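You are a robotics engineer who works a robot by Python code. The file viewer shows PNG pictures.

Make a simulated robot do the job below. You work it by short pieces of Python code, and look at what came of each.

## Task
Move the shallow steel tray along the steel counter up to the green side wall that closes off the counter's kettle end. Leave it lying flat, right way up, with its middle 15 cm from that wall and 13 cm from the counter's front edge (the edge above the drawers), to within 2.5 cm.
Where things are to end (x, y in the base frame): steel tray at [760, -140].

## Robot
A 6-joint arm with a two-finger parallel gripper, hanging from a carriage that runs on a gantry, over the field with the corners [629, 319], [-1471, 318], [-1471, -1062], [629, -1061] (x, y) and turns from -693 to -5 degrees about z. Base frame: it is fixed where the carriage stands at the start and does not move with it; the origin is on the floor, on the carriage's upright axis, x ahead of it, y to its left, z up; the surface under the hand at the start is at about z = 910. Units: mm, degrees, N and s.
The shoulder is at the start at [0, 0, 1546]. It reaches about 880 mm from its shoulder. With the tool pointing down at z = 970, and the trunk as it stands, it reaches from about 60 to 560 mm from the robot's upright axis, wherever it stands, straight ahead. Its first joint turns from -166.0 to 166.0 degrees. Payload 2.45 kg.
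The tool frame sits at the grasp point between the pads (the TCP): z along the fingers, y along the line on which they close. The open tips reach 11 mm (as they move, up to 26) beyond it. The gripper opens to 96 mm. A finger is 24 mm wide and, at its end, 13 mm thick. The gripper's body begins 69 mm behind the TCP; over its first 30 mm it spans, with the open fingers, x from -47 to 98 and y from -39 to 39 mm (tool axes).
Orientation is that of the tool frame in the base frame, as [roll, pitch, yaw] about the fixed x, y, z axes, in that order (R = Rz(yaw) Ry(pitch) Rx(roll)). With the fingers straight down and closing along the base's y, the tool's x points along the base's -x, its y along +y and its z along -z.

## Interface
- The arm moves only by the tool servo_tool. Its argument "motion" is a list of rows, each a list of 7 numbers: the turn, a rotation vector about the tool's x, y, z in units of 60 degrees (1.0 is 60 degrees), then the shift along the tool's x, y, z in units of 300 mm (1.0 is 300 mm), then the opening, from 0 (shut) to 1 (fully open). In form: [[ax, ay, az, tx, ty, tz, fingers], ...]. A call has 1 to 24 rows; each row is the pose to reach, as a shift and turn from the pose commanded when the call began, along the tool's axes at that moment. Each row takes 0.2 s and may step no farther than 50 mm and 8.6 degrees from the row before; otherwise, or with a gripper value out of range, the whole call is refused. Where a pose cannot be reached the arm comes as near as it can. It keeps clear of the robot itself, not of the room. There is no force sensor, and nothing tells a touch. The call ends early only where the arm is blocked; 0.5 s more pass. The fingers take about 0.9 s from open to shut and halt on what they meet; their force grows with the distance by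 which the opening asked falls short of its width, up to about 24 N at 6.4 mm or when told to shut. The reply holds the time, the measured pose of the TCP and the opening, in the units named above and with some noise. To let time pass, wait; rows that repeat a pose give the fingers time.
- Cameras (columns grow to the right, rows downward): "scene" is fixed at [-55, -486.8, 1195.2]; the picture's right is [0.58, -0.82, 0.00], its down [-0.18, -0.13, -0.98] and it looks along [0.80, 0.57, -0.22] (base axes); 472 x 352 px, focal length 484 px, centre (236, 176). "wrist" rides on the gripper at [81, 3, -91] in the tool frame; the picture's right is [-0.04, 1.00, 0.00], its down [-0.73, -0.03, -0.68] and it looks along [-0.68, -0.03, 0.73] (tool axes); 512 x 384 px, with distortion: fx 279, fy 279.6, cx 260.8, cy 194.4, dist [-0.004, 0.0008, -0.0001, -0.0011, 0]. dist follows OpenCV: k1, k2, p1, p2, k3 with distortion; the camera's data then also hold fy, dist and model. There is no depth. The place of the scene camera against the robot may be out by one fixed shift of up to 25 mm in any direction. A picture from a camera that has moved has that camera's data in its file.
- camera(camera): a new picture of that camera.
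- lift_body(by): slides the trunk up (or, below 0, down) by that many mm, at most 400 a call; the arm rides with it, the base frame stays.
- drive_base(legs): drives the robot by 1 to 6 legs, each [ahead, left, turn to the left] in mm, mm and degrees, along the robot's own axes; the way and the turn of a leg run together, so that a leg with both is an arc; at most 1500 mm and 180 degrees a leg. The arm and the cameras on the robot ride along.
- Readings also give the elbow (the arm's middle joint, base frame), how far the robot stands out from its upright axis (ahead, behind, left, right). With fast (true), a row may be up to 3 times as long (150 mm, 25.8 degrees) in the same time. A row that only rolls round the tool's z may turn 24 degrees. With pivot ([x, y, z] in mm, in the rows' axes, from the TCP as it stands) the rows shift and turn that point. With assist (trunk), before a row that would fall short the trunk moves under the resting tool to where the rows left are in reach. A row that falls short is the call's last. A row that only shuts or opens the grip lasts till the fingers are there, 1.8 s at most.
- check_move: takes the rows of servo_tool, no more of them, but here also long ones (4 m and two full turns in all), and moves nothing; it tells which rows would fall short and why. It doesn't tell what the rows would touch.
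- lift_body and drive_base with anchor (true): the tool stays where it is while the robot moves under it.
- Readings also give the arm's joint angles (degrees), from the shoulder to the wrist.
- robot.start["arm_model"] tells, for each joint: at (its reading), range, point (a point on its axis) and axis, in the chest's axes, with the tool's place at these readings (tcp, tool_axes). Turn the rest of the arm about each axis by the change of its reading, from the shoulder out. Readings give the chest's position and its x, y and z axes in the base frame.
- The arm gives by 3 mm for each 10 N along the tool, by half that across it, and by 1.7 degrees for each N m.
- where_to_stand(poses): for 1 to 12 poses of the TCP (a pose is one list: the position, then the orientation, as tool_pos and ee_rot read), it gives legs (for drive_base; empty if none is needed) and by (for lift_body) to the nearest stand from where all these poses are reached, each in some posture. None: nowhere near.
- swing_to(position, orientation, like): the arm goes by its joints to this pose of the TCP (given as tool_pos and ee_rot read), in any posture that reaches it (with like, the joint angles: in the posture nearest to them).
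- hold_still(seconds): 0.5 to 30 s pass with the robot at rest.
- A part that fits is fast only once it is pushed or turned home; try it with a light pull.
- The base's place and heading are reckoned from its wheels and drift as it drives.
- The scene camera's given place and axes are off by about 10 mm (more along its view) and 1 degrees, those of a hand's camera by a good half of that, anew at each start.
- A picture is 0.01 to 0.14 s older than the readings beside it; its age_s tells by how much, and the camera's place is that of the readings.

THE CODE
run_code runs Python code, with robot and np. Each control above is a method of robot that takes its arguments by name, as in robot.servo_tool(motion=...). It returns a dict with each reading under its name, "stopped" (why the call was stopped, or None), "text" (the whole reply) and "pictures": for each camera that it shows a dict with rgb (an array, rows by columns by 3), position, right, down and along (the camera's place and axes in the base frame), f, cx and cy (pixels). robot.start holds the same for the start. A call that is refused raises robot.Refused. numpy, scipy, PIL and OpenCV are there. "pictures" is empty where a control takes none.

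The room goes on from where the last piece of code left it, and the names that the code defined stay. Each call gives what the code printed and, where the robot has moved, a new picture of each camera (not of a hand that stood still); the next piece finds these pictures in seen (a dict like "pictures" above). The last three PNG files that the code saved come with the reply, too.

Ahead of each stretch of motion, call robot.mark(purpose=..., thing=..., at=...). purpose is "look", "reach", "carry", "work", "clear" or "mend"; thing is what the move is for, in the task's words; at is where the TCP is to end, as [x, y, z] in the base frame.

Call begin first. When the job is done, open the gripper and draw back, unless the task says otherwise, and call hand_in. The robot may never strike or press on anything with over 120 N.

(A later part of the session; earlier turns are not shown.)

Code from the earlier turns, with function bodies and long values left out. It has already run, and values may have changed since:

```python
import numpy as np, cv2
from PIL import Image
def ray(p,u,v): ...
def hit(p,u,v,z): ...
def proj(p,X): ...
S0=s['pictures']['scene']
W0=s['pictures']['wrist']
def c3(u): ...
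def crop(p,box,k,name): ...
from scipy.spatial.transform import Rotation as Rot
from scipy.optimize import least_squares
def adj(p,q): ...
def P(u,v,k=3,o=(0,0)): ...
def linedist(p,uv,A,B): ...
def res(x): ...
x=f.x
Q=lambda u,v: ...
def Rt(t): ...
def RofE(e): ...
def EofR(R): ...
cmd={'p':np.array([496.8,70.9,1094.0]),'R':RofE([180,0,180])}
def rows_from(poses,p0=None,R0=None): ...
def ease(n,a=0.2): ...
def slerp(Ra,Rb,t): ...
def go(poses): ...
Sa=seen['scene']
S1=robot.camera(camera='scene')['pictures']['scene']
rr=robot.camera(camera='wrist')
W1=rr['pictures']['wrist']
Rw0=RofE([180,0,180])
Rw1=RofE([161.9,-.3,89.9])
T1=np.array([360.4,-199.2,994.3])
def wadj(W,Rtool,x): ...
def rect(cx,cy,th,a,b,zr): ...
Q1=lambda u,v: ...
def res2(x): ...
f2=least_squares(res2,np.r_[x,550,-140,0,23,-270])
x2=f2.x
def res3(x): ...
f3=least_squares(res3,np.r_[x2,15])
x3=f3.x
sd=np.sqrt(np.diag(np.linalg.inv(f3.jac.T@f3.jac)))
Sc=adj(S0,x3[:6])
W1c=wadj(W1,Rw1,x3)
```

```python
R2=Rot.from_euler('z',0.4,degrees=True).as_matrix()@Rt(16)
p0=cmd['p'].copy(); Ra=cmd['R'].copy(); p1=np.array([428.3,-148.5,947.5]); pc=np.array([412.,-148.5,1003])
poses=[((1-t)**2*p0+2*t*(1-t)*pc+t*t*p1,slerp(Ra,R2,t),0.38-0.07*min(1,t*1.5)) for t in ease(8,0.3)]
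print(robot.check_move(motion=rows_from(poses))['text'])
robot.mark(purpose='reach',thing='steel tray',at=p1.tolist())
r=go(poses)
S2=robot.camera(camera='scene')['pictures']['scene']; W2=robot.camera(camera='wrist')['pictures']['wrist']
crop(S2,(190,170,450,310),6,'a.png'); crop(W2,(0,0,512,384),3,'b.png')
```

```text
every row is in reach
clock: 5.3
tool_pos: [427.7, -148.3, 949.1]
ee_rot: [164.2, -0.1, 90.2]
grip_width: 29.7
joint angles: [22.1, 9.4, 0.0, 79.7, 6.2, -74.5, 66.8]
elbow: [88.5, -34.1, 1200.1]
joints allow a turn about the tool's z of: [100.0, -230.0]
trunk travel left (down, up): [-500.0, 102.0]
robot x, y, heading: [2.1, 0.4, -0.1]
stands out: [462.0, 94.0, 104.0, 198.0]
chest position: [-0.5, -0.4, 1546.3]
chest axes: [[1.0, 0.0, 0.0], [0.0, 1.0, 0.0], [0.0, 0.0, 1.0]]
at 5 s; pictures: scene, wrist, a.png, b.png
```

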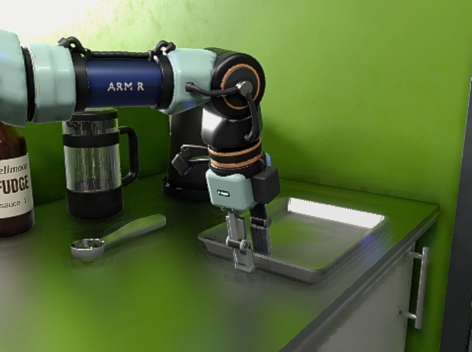

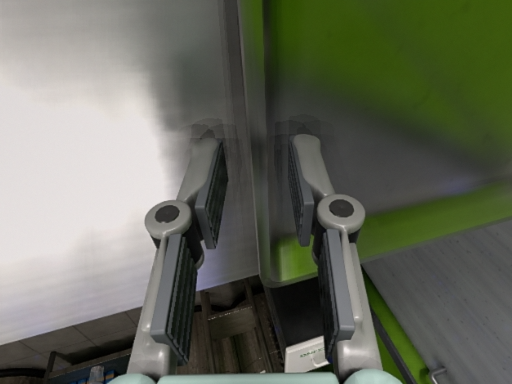

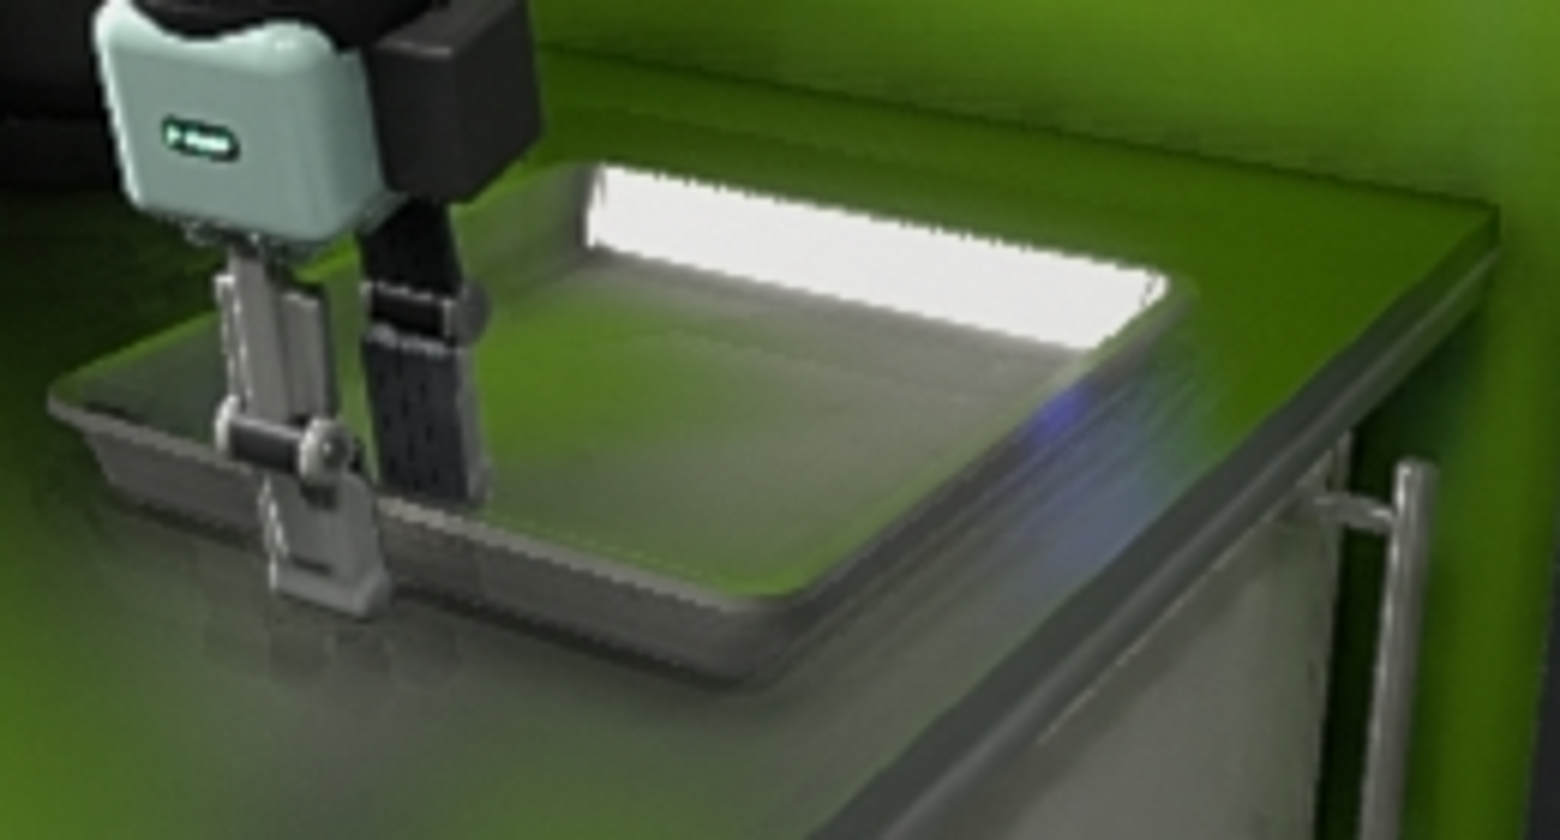

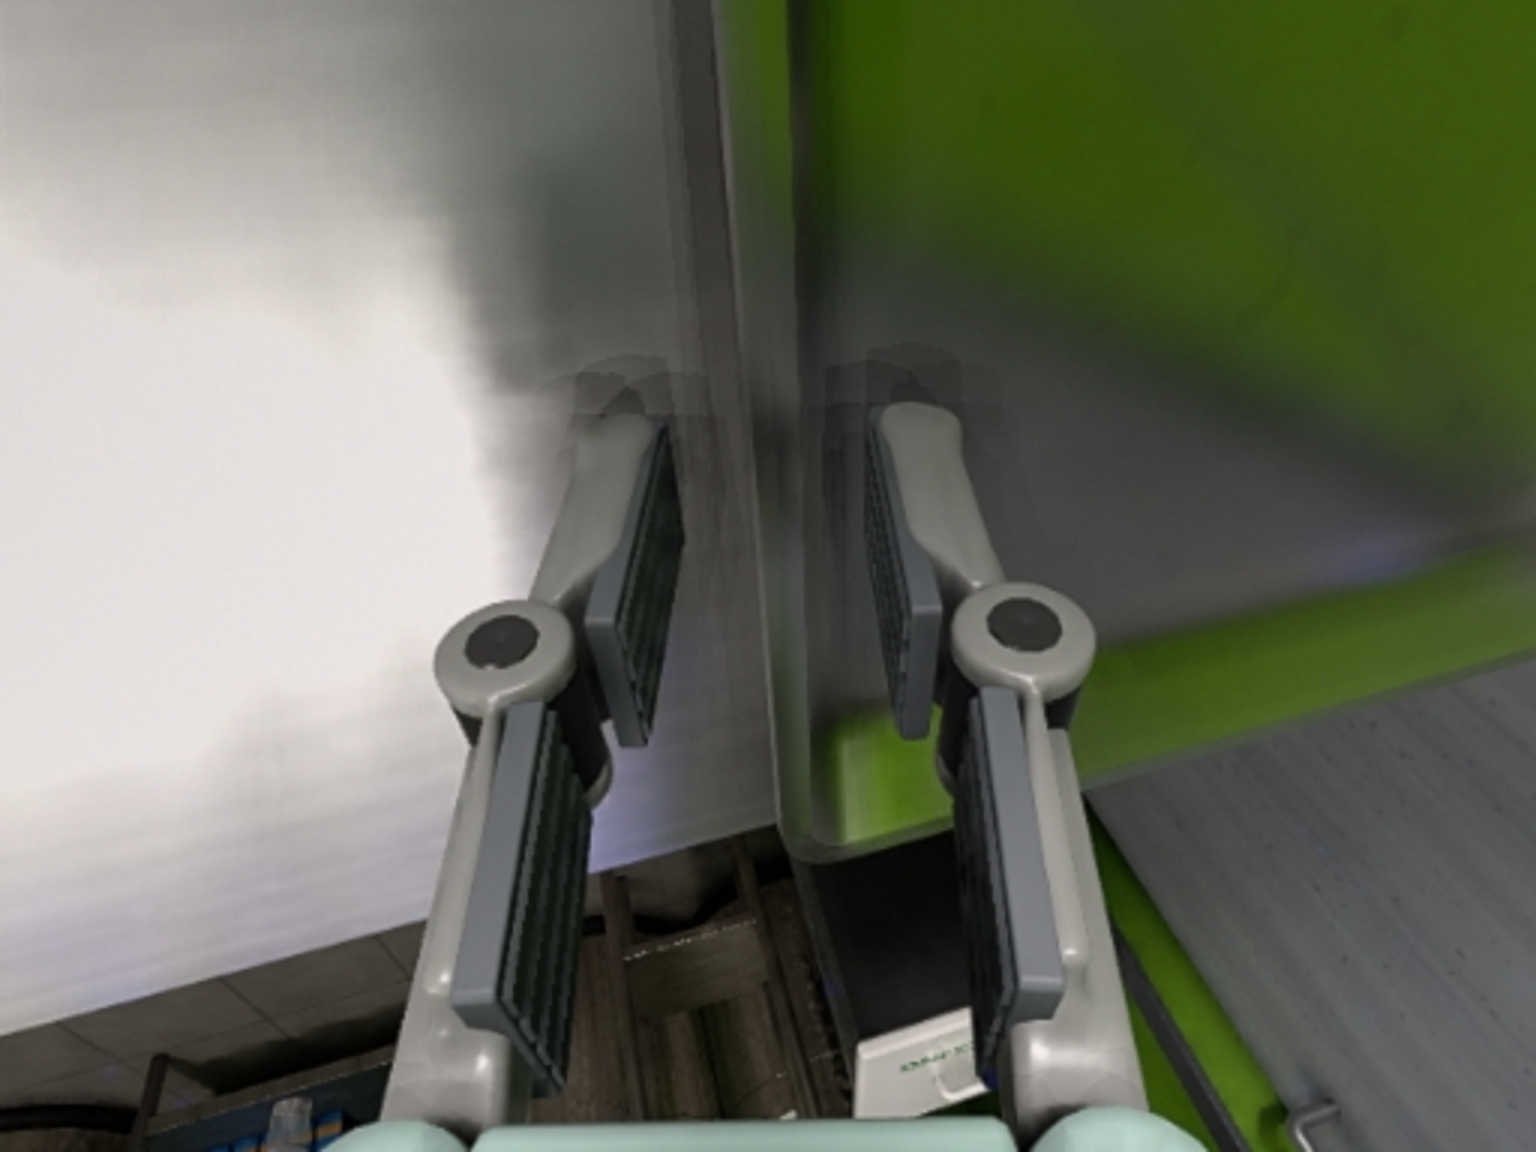

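```python
robot.mark(purpose='reach',thing='steel tray',at=cmd['p'].tolist())
r=go([(cmd['p'],cmd['R'],0.0)])
S3=robot.camera(camera='scene')['pictures']['scene']; W3=robot.camera(camera='wrist')['pictures']['wrist']
crop(S3,(190,170,450,310),6,'a.png'); crop(W3,(0,0,512,384),3,'b.png')
```

```text
clock: 6.0
tool_pos: [428.5, -148.9, 948.1]
ee_rot: [164.1, -0.2, 90.1]
grip_width: 2.9
joint angles: [22.1, 9.4, 0.0, 79.7, 6.2, -74.5, 66.8]
elbow: [88.5, -34.1, 1200.1]
joints allow a turn about the tool's z of: [100.0, -230.0]
trunk travel left (down, up): [-500.0, 102.0]
robot x, y, heading: [2.1, 0.4, -0.1]
stands out: [449.0, 94.0, 104.0, 198.0]
chest position: [-0.3, -0.4, 1546.3]
chest axes: [[1.0, 0.0, 0.0002], [0.0, 1.0, 0.0], [-0.0002, 0.0, 1.0]]
at 6 s; pictures: scene, wrist, a.png, b.png
```

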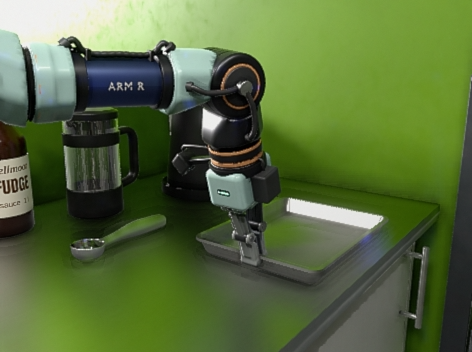

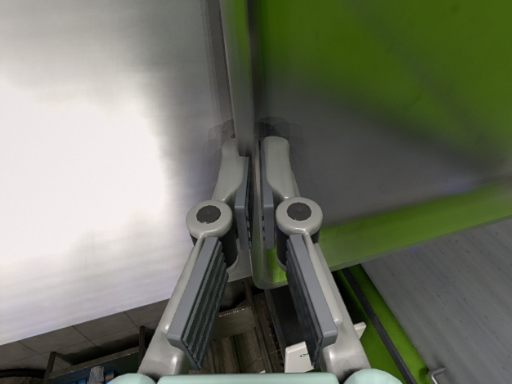

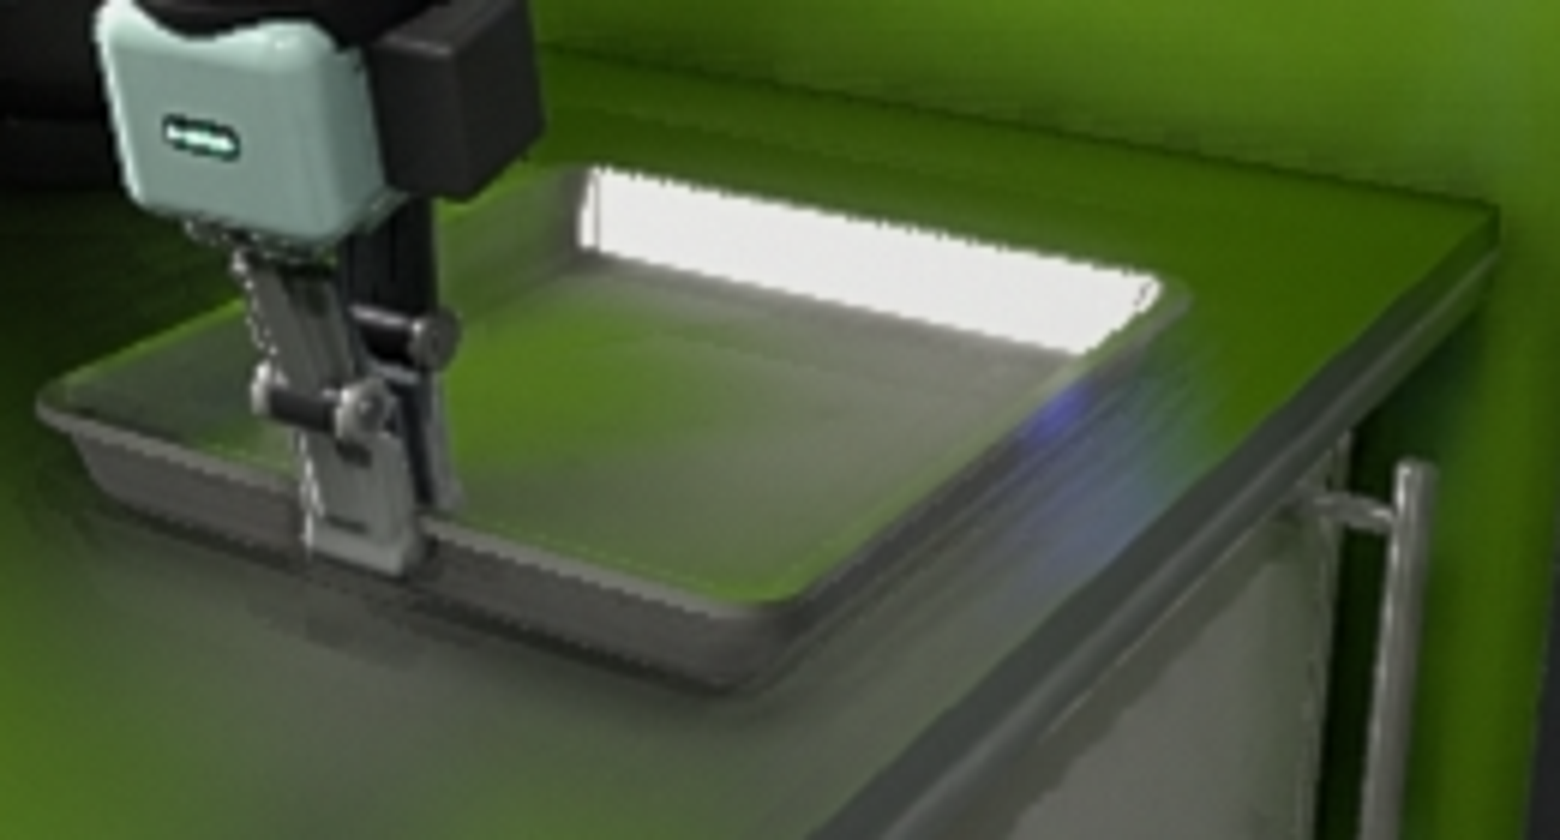

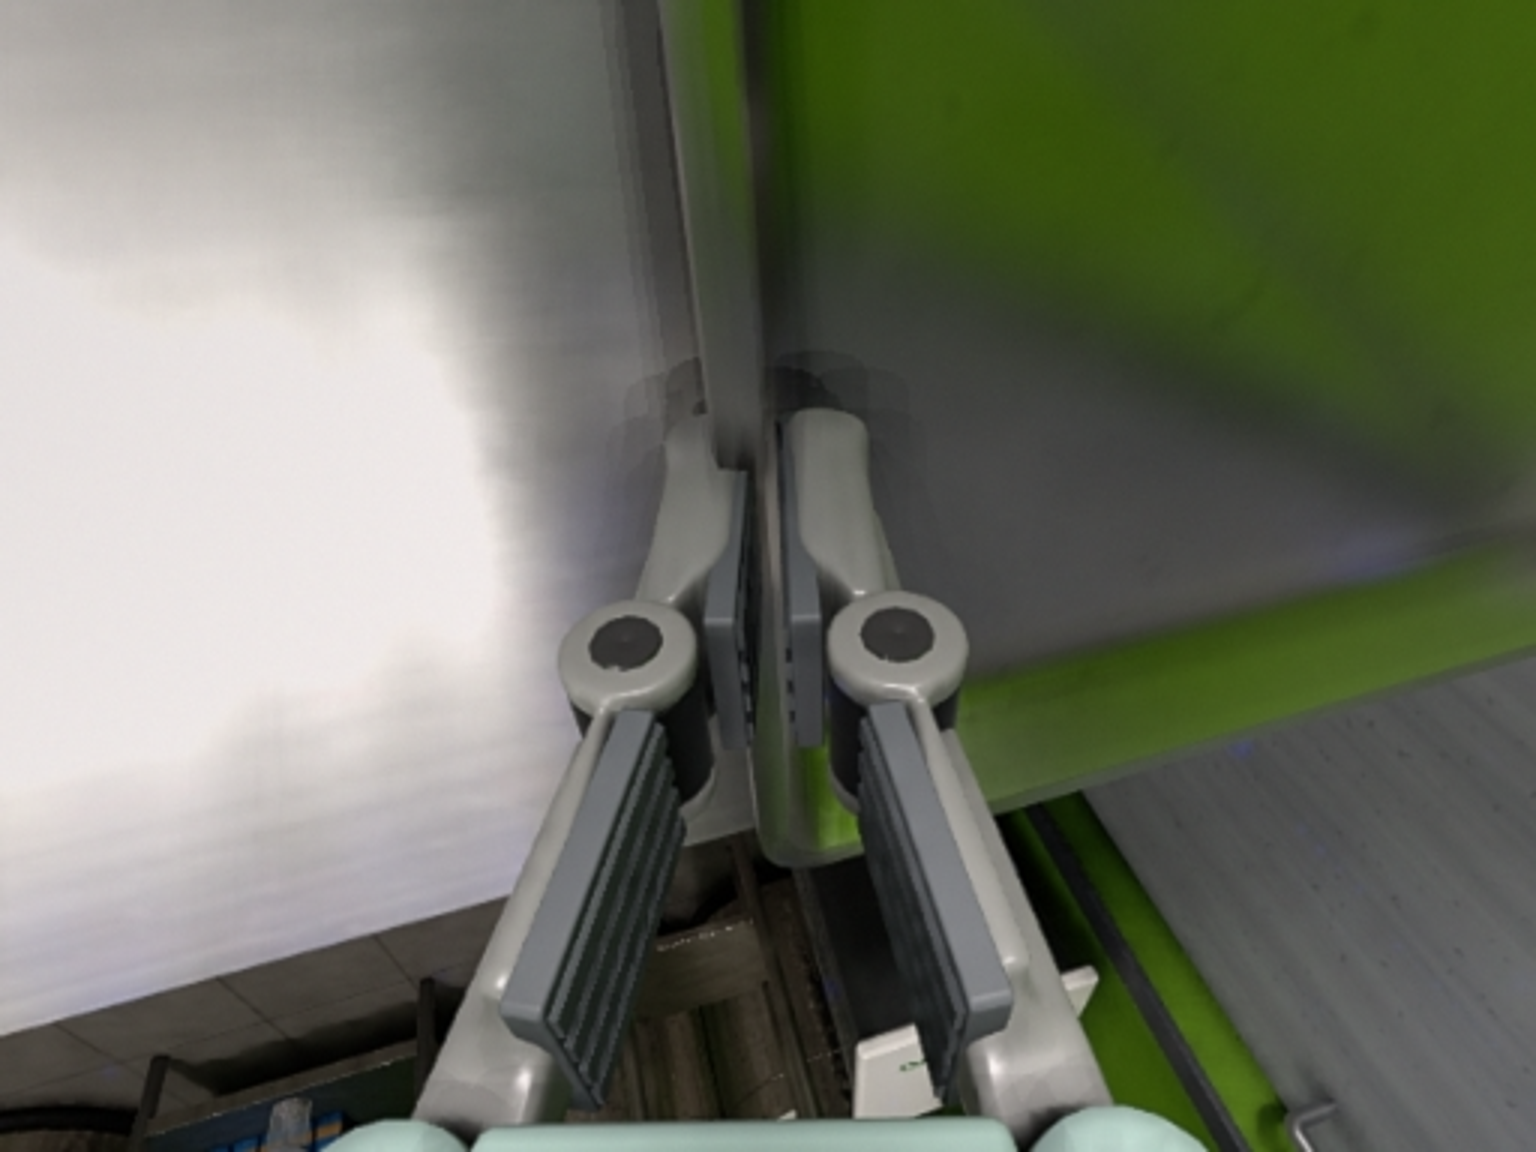

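```python
robot.mark(purpose='carry',thing='steel tray',at=[634.5,-141.5,948])
r=robot.drive_base(legs=[[206,7,0]]); print(r['text'])
S4=robot.camera(camera='scene')['pictures']['scene']; W4=robot.camera(camera='wrist')['pictures']['wrist']
print(S4['position'],W4['position'])
crop(S4,(240,150,460,270),7,'a.png'); crop(W4,(0,0,512,384),3,'b.png')
```

```text
clock: 7.8
tool_pos: [634.4, -142.1, 948.4]
ee_rot: [164.1, -0.2, 90.1]
grip_width: 2.9
joint angles: [22.1, 9.4, 0.0, 79.7, 6.2, -74.5, 66.8]
elbow: [295.4, -25.0, 1202.6]
trunk travel left (down, up): [-500.0, 102.0]
robot x, y, heading: [202.8, 4.1, -0.2]
stands out: [449.0, 94.0, 104.0, 198.0]
chest position: [206.0, 7.8, 1546.3]
chest axes: [[1.0, -0.0017, 0.0001], [0.0017, 1.0, 0.0], [-0.0001, 0.0, 1.0]]
[ -55.  -486.8 1195.2] [ 612.2  -60.6 1036.3]
at 8 s; pictures: scene, wrist, a.png, b.png
```

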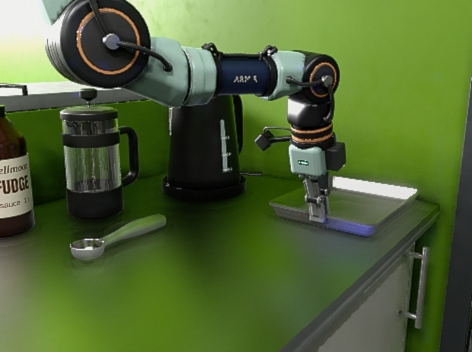

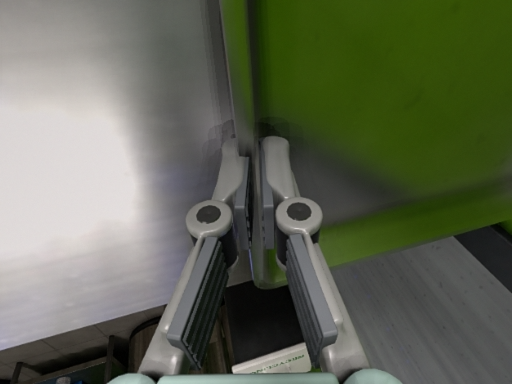

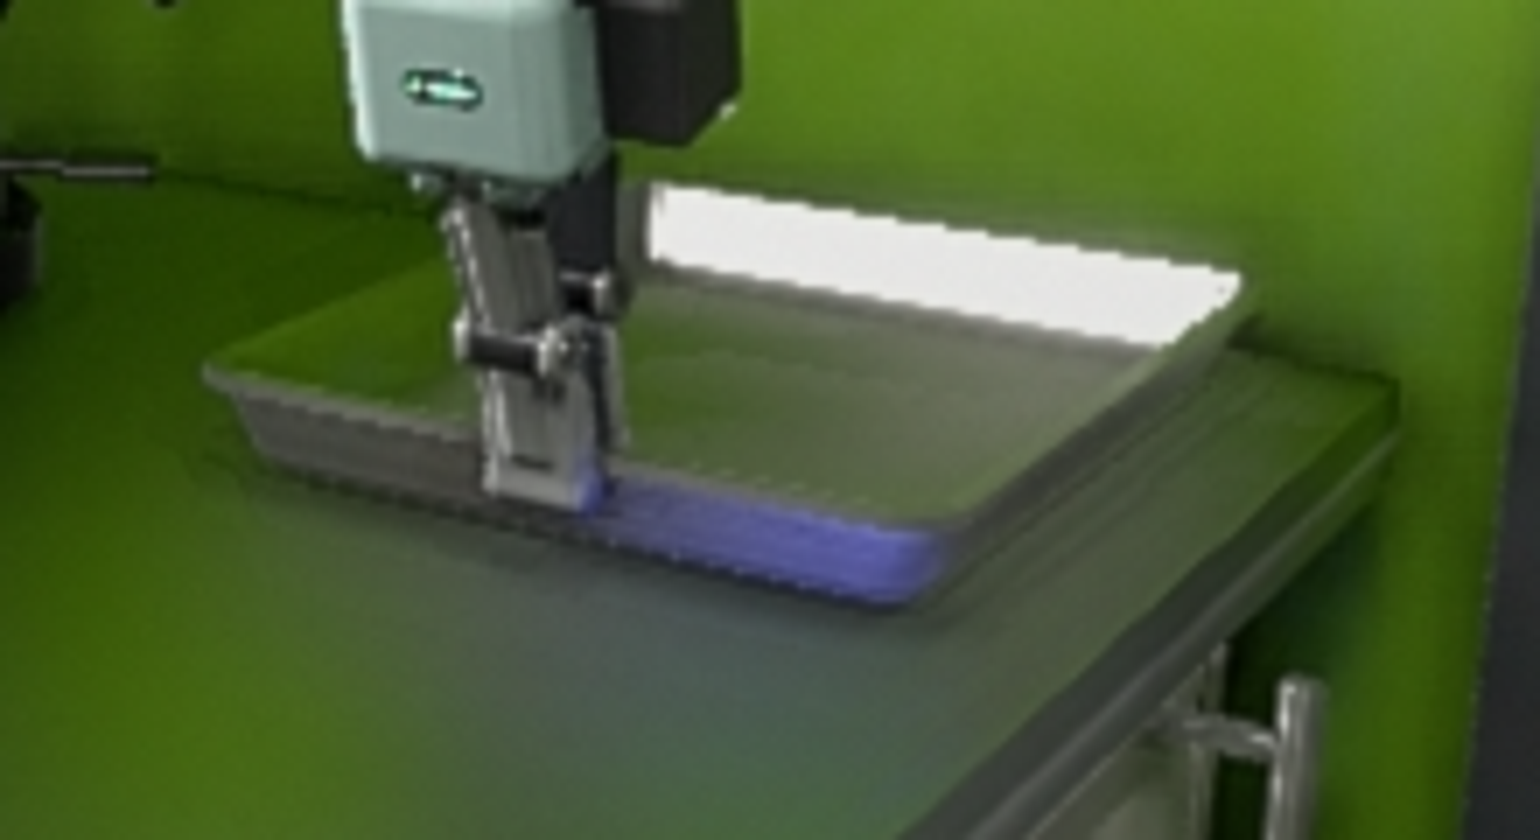

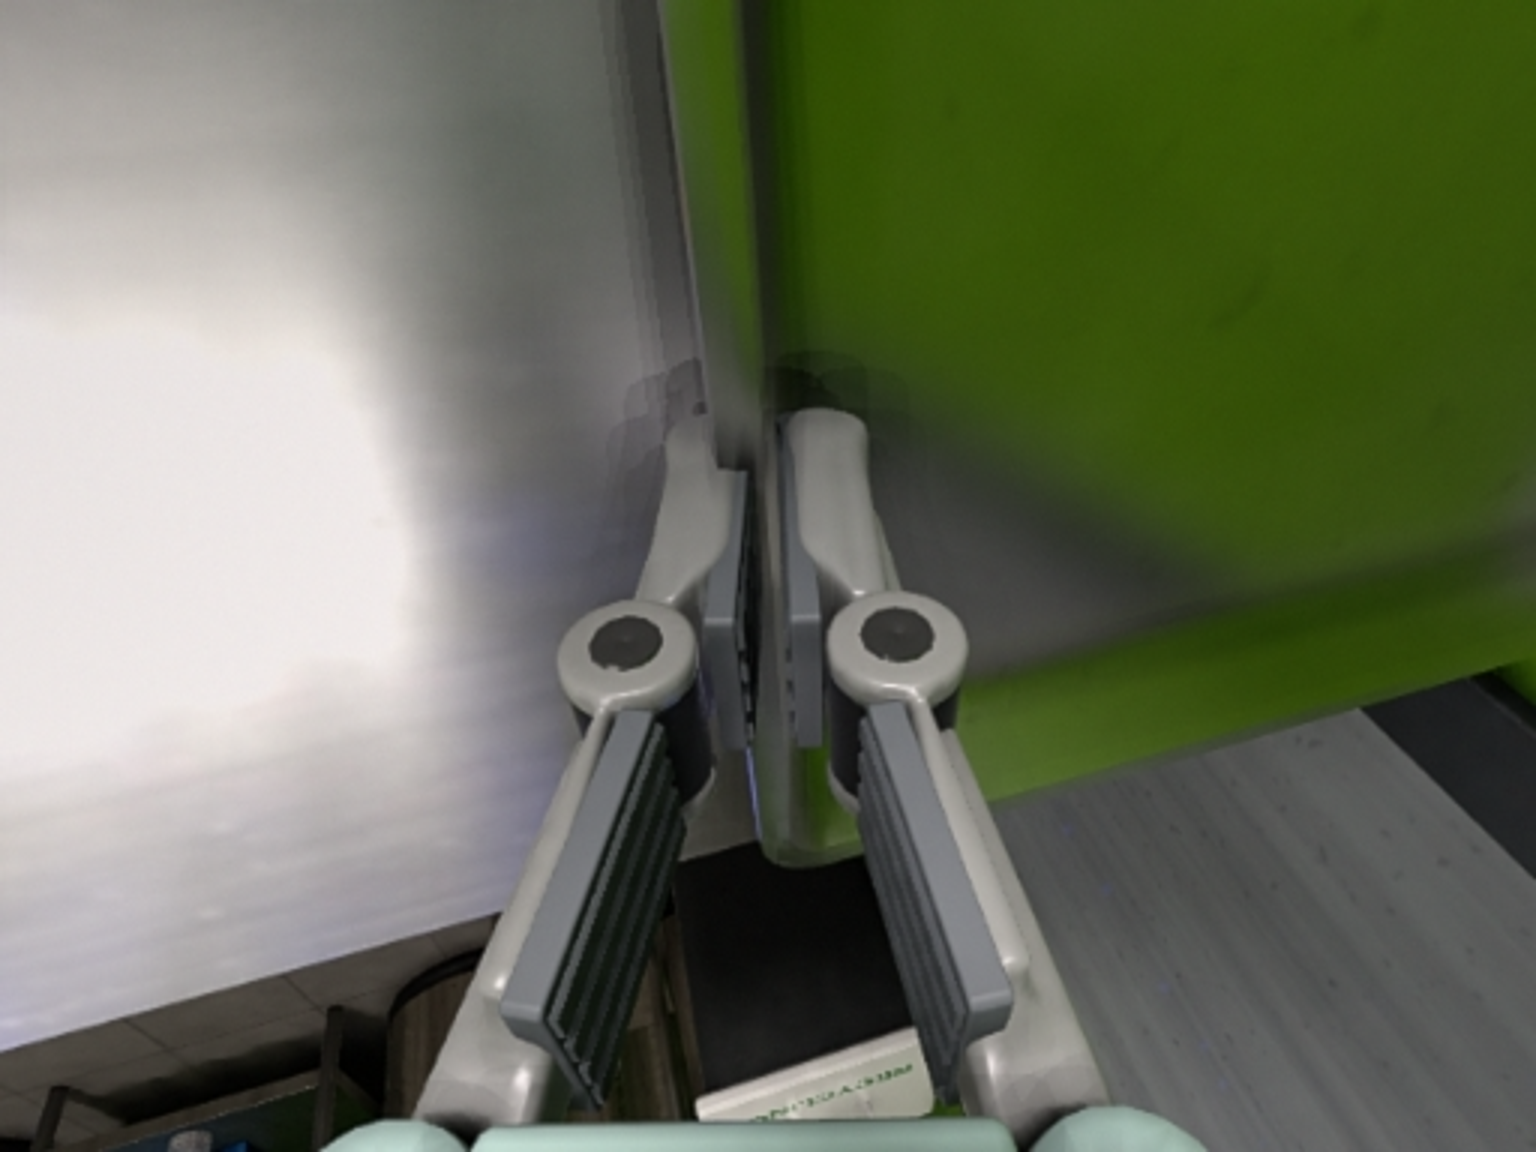

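```python
Q4=lambda u,v:P(u,v,7,(240,150))
def r4(y):
    C=rect(*y,*x3[22:25]); r=[]
    for uv in [Q4(225,355),Q4(400,272)]: r.append(linedist(Sc,uv,C(-1,1),C(1,1)))
    for uv in [Q4(680,182),Q4(1230,268)]: r.append(linedist(Sc,uv,C(1,-1),C(1,1)))
    for uv in [Q4(1240,305),Q4(975,505)]: r.append(linedist(Sc,uv,C(1,-1),C(-1,-1)))
    for uv in [Q4(240,378),Q4(640,478),Q4(880,525)]: r.append(linedist(Sc,uv,C(-1,-1),C(-1,1)))
    return r
g=least_squares(r4,[760,-140,0]); print(g.x,g.fun)
zc=x3[12]
wl=[hit(Sc,*uv,zc) for uv in (Q4(1390,380),Q4(200,178))]; print('wall',wl)
W4c=wadj(W4,RofE(r['ee_rot']),x3)
print('front edge',[hit(W4c,*uv,zc-3) for uv in (P(10,1048),P(490,915))])
print('tray right rim',[hit(W4c,*uv,x3[24]) for uv in (P(1020,797),P(1500,668))])
print('tray near rim',[hit(W4c,*uv,x3[24]) for uv in (P(668,0),P(706,380))])
im=cv2.resize(S4['rgb'],None,fx=4,fy=4,interpolation=cv2.INTER_CUBIC)
C=rect(760,-140,0,*x3[22:25])
pts=np.array([(proj(Sc,C(i,j))+.5)*4 for i,j in[(-1,-1),(-1,1),(1,1),(1,-1)]]).astype(np.int32)
cv2.polylines(im,[pts],True,(255,0,0),1); Image.fromarray(im[560:1100,900:1850]).save('a.png')
```

```text
[ 756.  -140.4    0.3] [ 0.7 -0.5  1.1  0.9  0.4 -0.2  1.2 -1.3 -1. ]
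wall [array([ 904.8, -267.5,  912. ]), array([908. , 128.4, 912. ])]
front edge [array([ 440.7, -276.4,  909. ]), array([ 556.8, -276. ,  909. ])]
tray right rim [array([ 691.8, -237. ,  939.5]), array([ 837.9, -241.1,  939.5])]
tray near rim [array([628.2, -73.3, 939.5]), array([ 627.5, -113.7,  939.5])]
at 8 s; pictures: a.png
```

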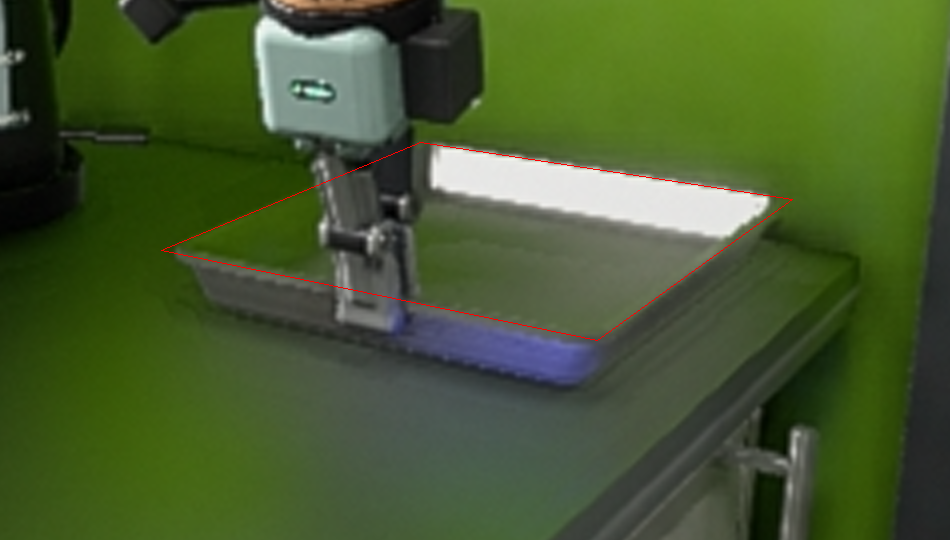

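```python
T=np.array(r['tool_pos']); Rn=RofE(r['ee_rot']); D=130
rows=[[0,0,0,0,0,0,0.33]]
for t in ease(7,0.3):
    d=D*t; rows.append([0,0,0,0,0,-d/300,float(0.33+0.67*np.clip((d-20)/80,0,1))])
print(robot.check_move(motion=rows)['text'])
robot.mark(purpose='clear',thing='steel tray',at=(T-Rn[:,2]*D).round(0).tolist())
r=robot.servo_tool(motion=rows); print(r['text'])
S5=robot.camera(camera='scene')['pictures']['scene']; W5=robot.camera(camera='wrist')['pictures']['wrist']
im=cv2.resize(S5['rgb'],None,fx=3,fy=3,interpolation=cv2.INTER_CUBIC)
pts=np.array([(proj(Sc,C(i,j))+.5)*3 for i,j in[(-1,-1),(-1,1),(1,1),(1,-1)]]).astype(np.int32)
cv2.polylines(im,[pts],True,(255,0,0),1); Image.fromarray(im).save('a.png')
W5c=wadj(W5,RofE(r['ee_rot']),x3)
im=cv2.resize(W5['rgb'],None,fx=3,fy=3,interpolation=cv2.INTER_CUBIC)
pts=np.array([(proj(W5c,C(i,j))+.5)*3 for i,j in[(-1,0.5),(-1,-1),(1,-1),(1,0)]]).astype(np.int32)
cv2.polylines(im,[pts],False,(255,0,0),1); Image.fromarray(im).save('b.png')
```

```text
every row is in reach
clock: 10.3
tool_pos: [598.1, -142.3, 1072.4]
ee_rot: [164.0, -0.3, 90.2]
grip_width: 95.5
joint angles: [24.5, 5.6, 0.0, 108.2, 7.0, -99.2, 67.3]
elbow: [271.0, -22.2, 1195.3]
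joints allow a turn about the tool's z of: [100.0, -240.0]
trunk travel left (down, up): [-500.0, 102.0]
robot x, y, heading: [205.9, 7.1, -0.0]
stands out: [453.0, 94.0, 104.0, 200.0]
chest position: [206.4, 7.8, 1546.3]
chest axes: [[1.0, -0.0017, -0.0001], [0.0017, 1.0, 0.0], [0.0001, 0.0, 1.0]]
at 10 s; pictures: scene, wrist, a.png, b.png
```

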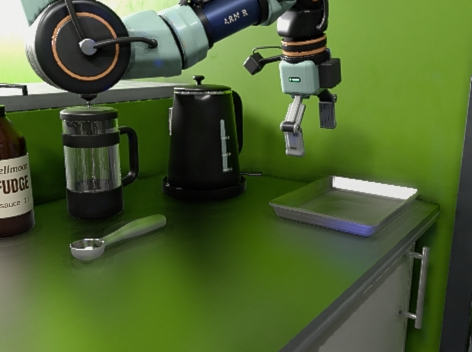

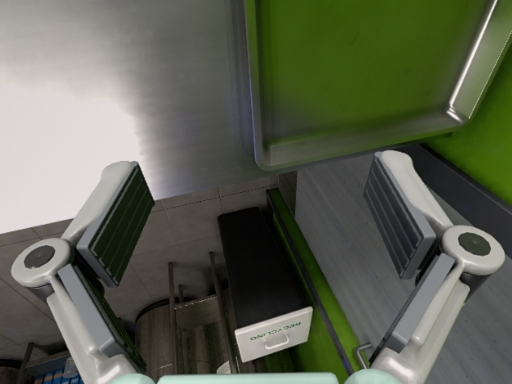

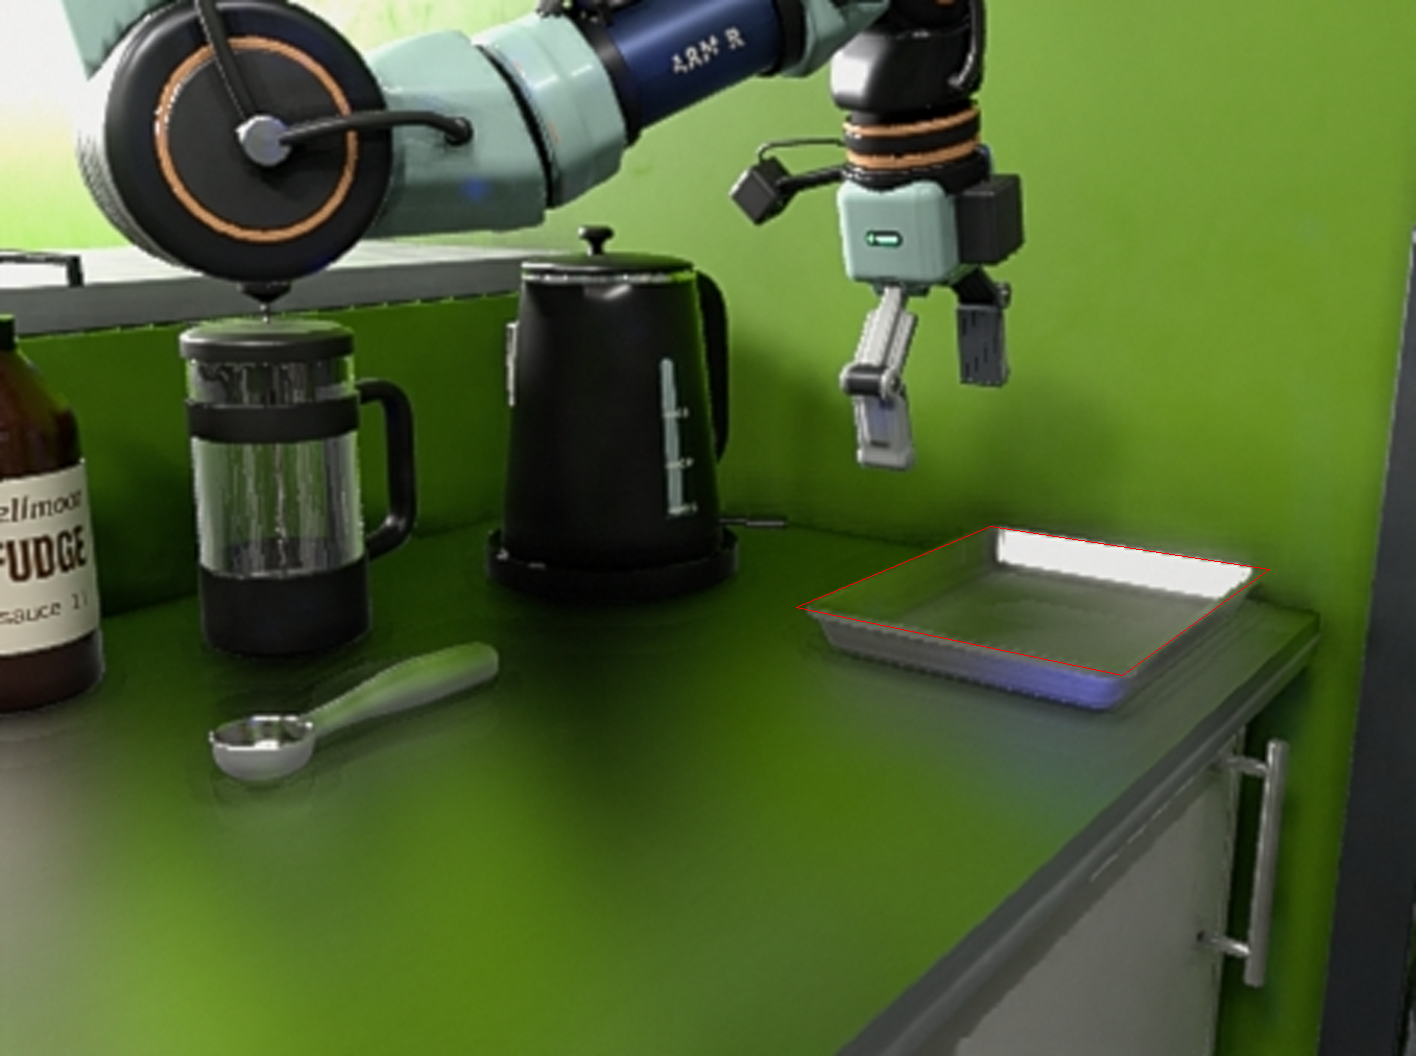

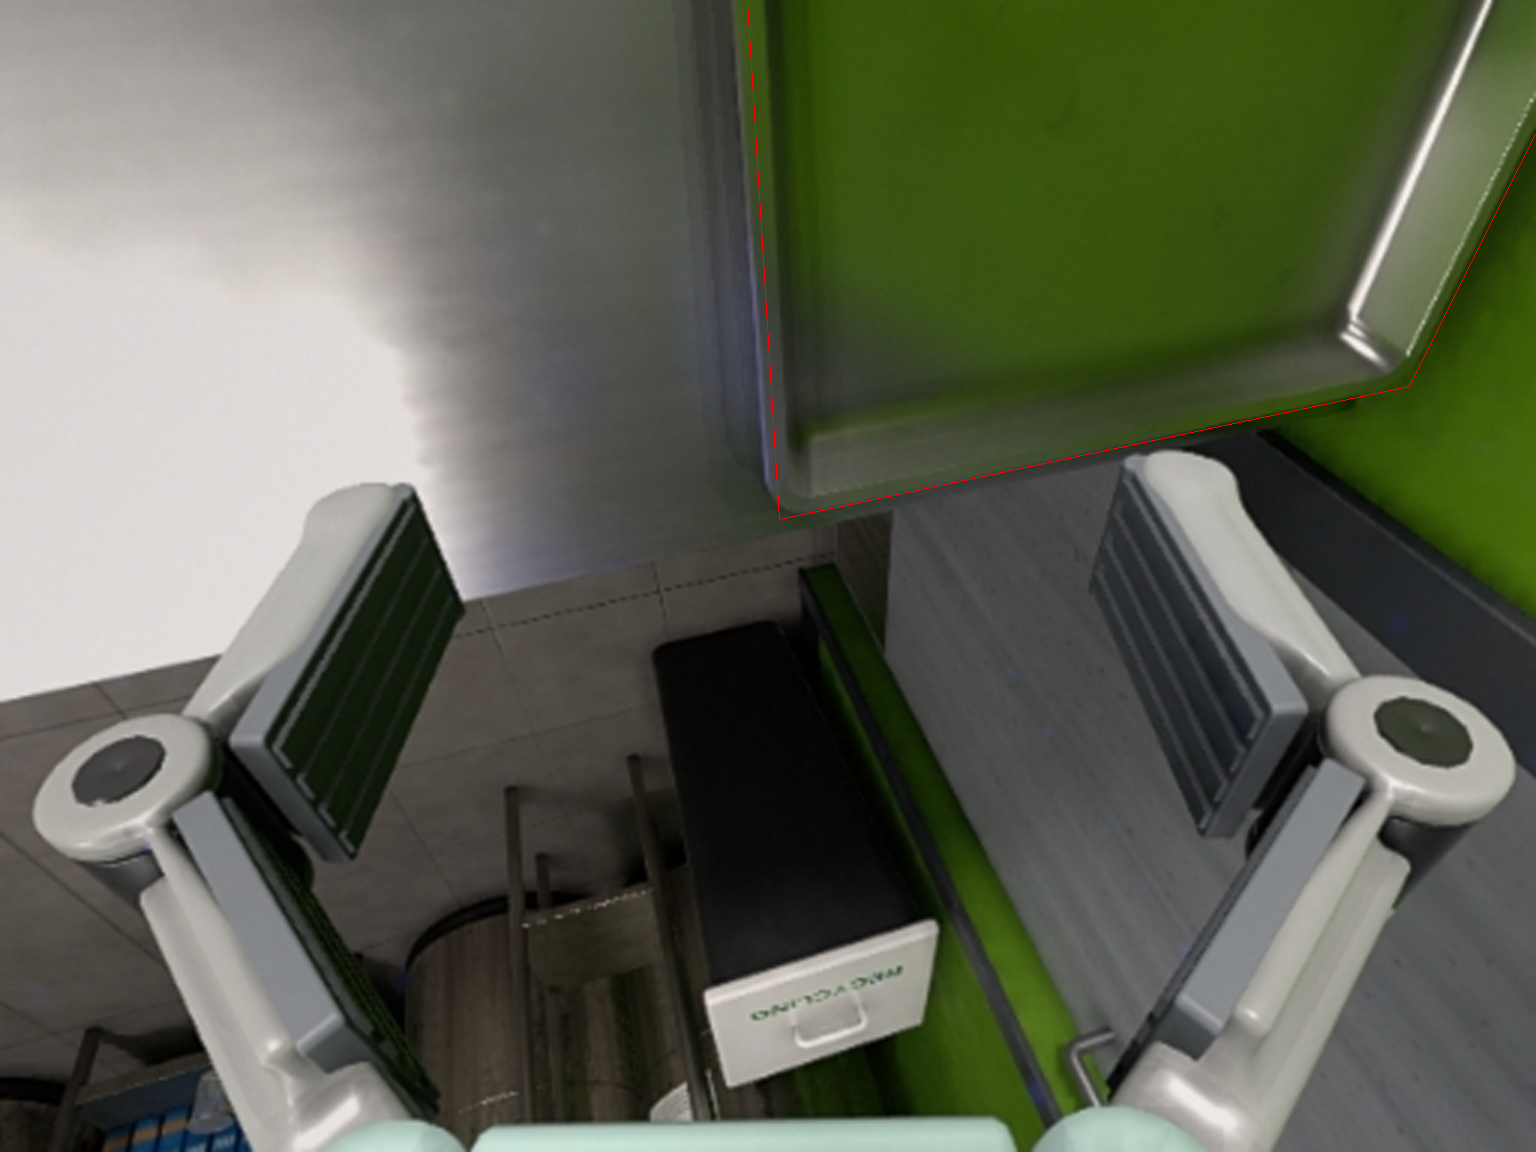

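Request:
hand_in()

```text
Handed in.
```

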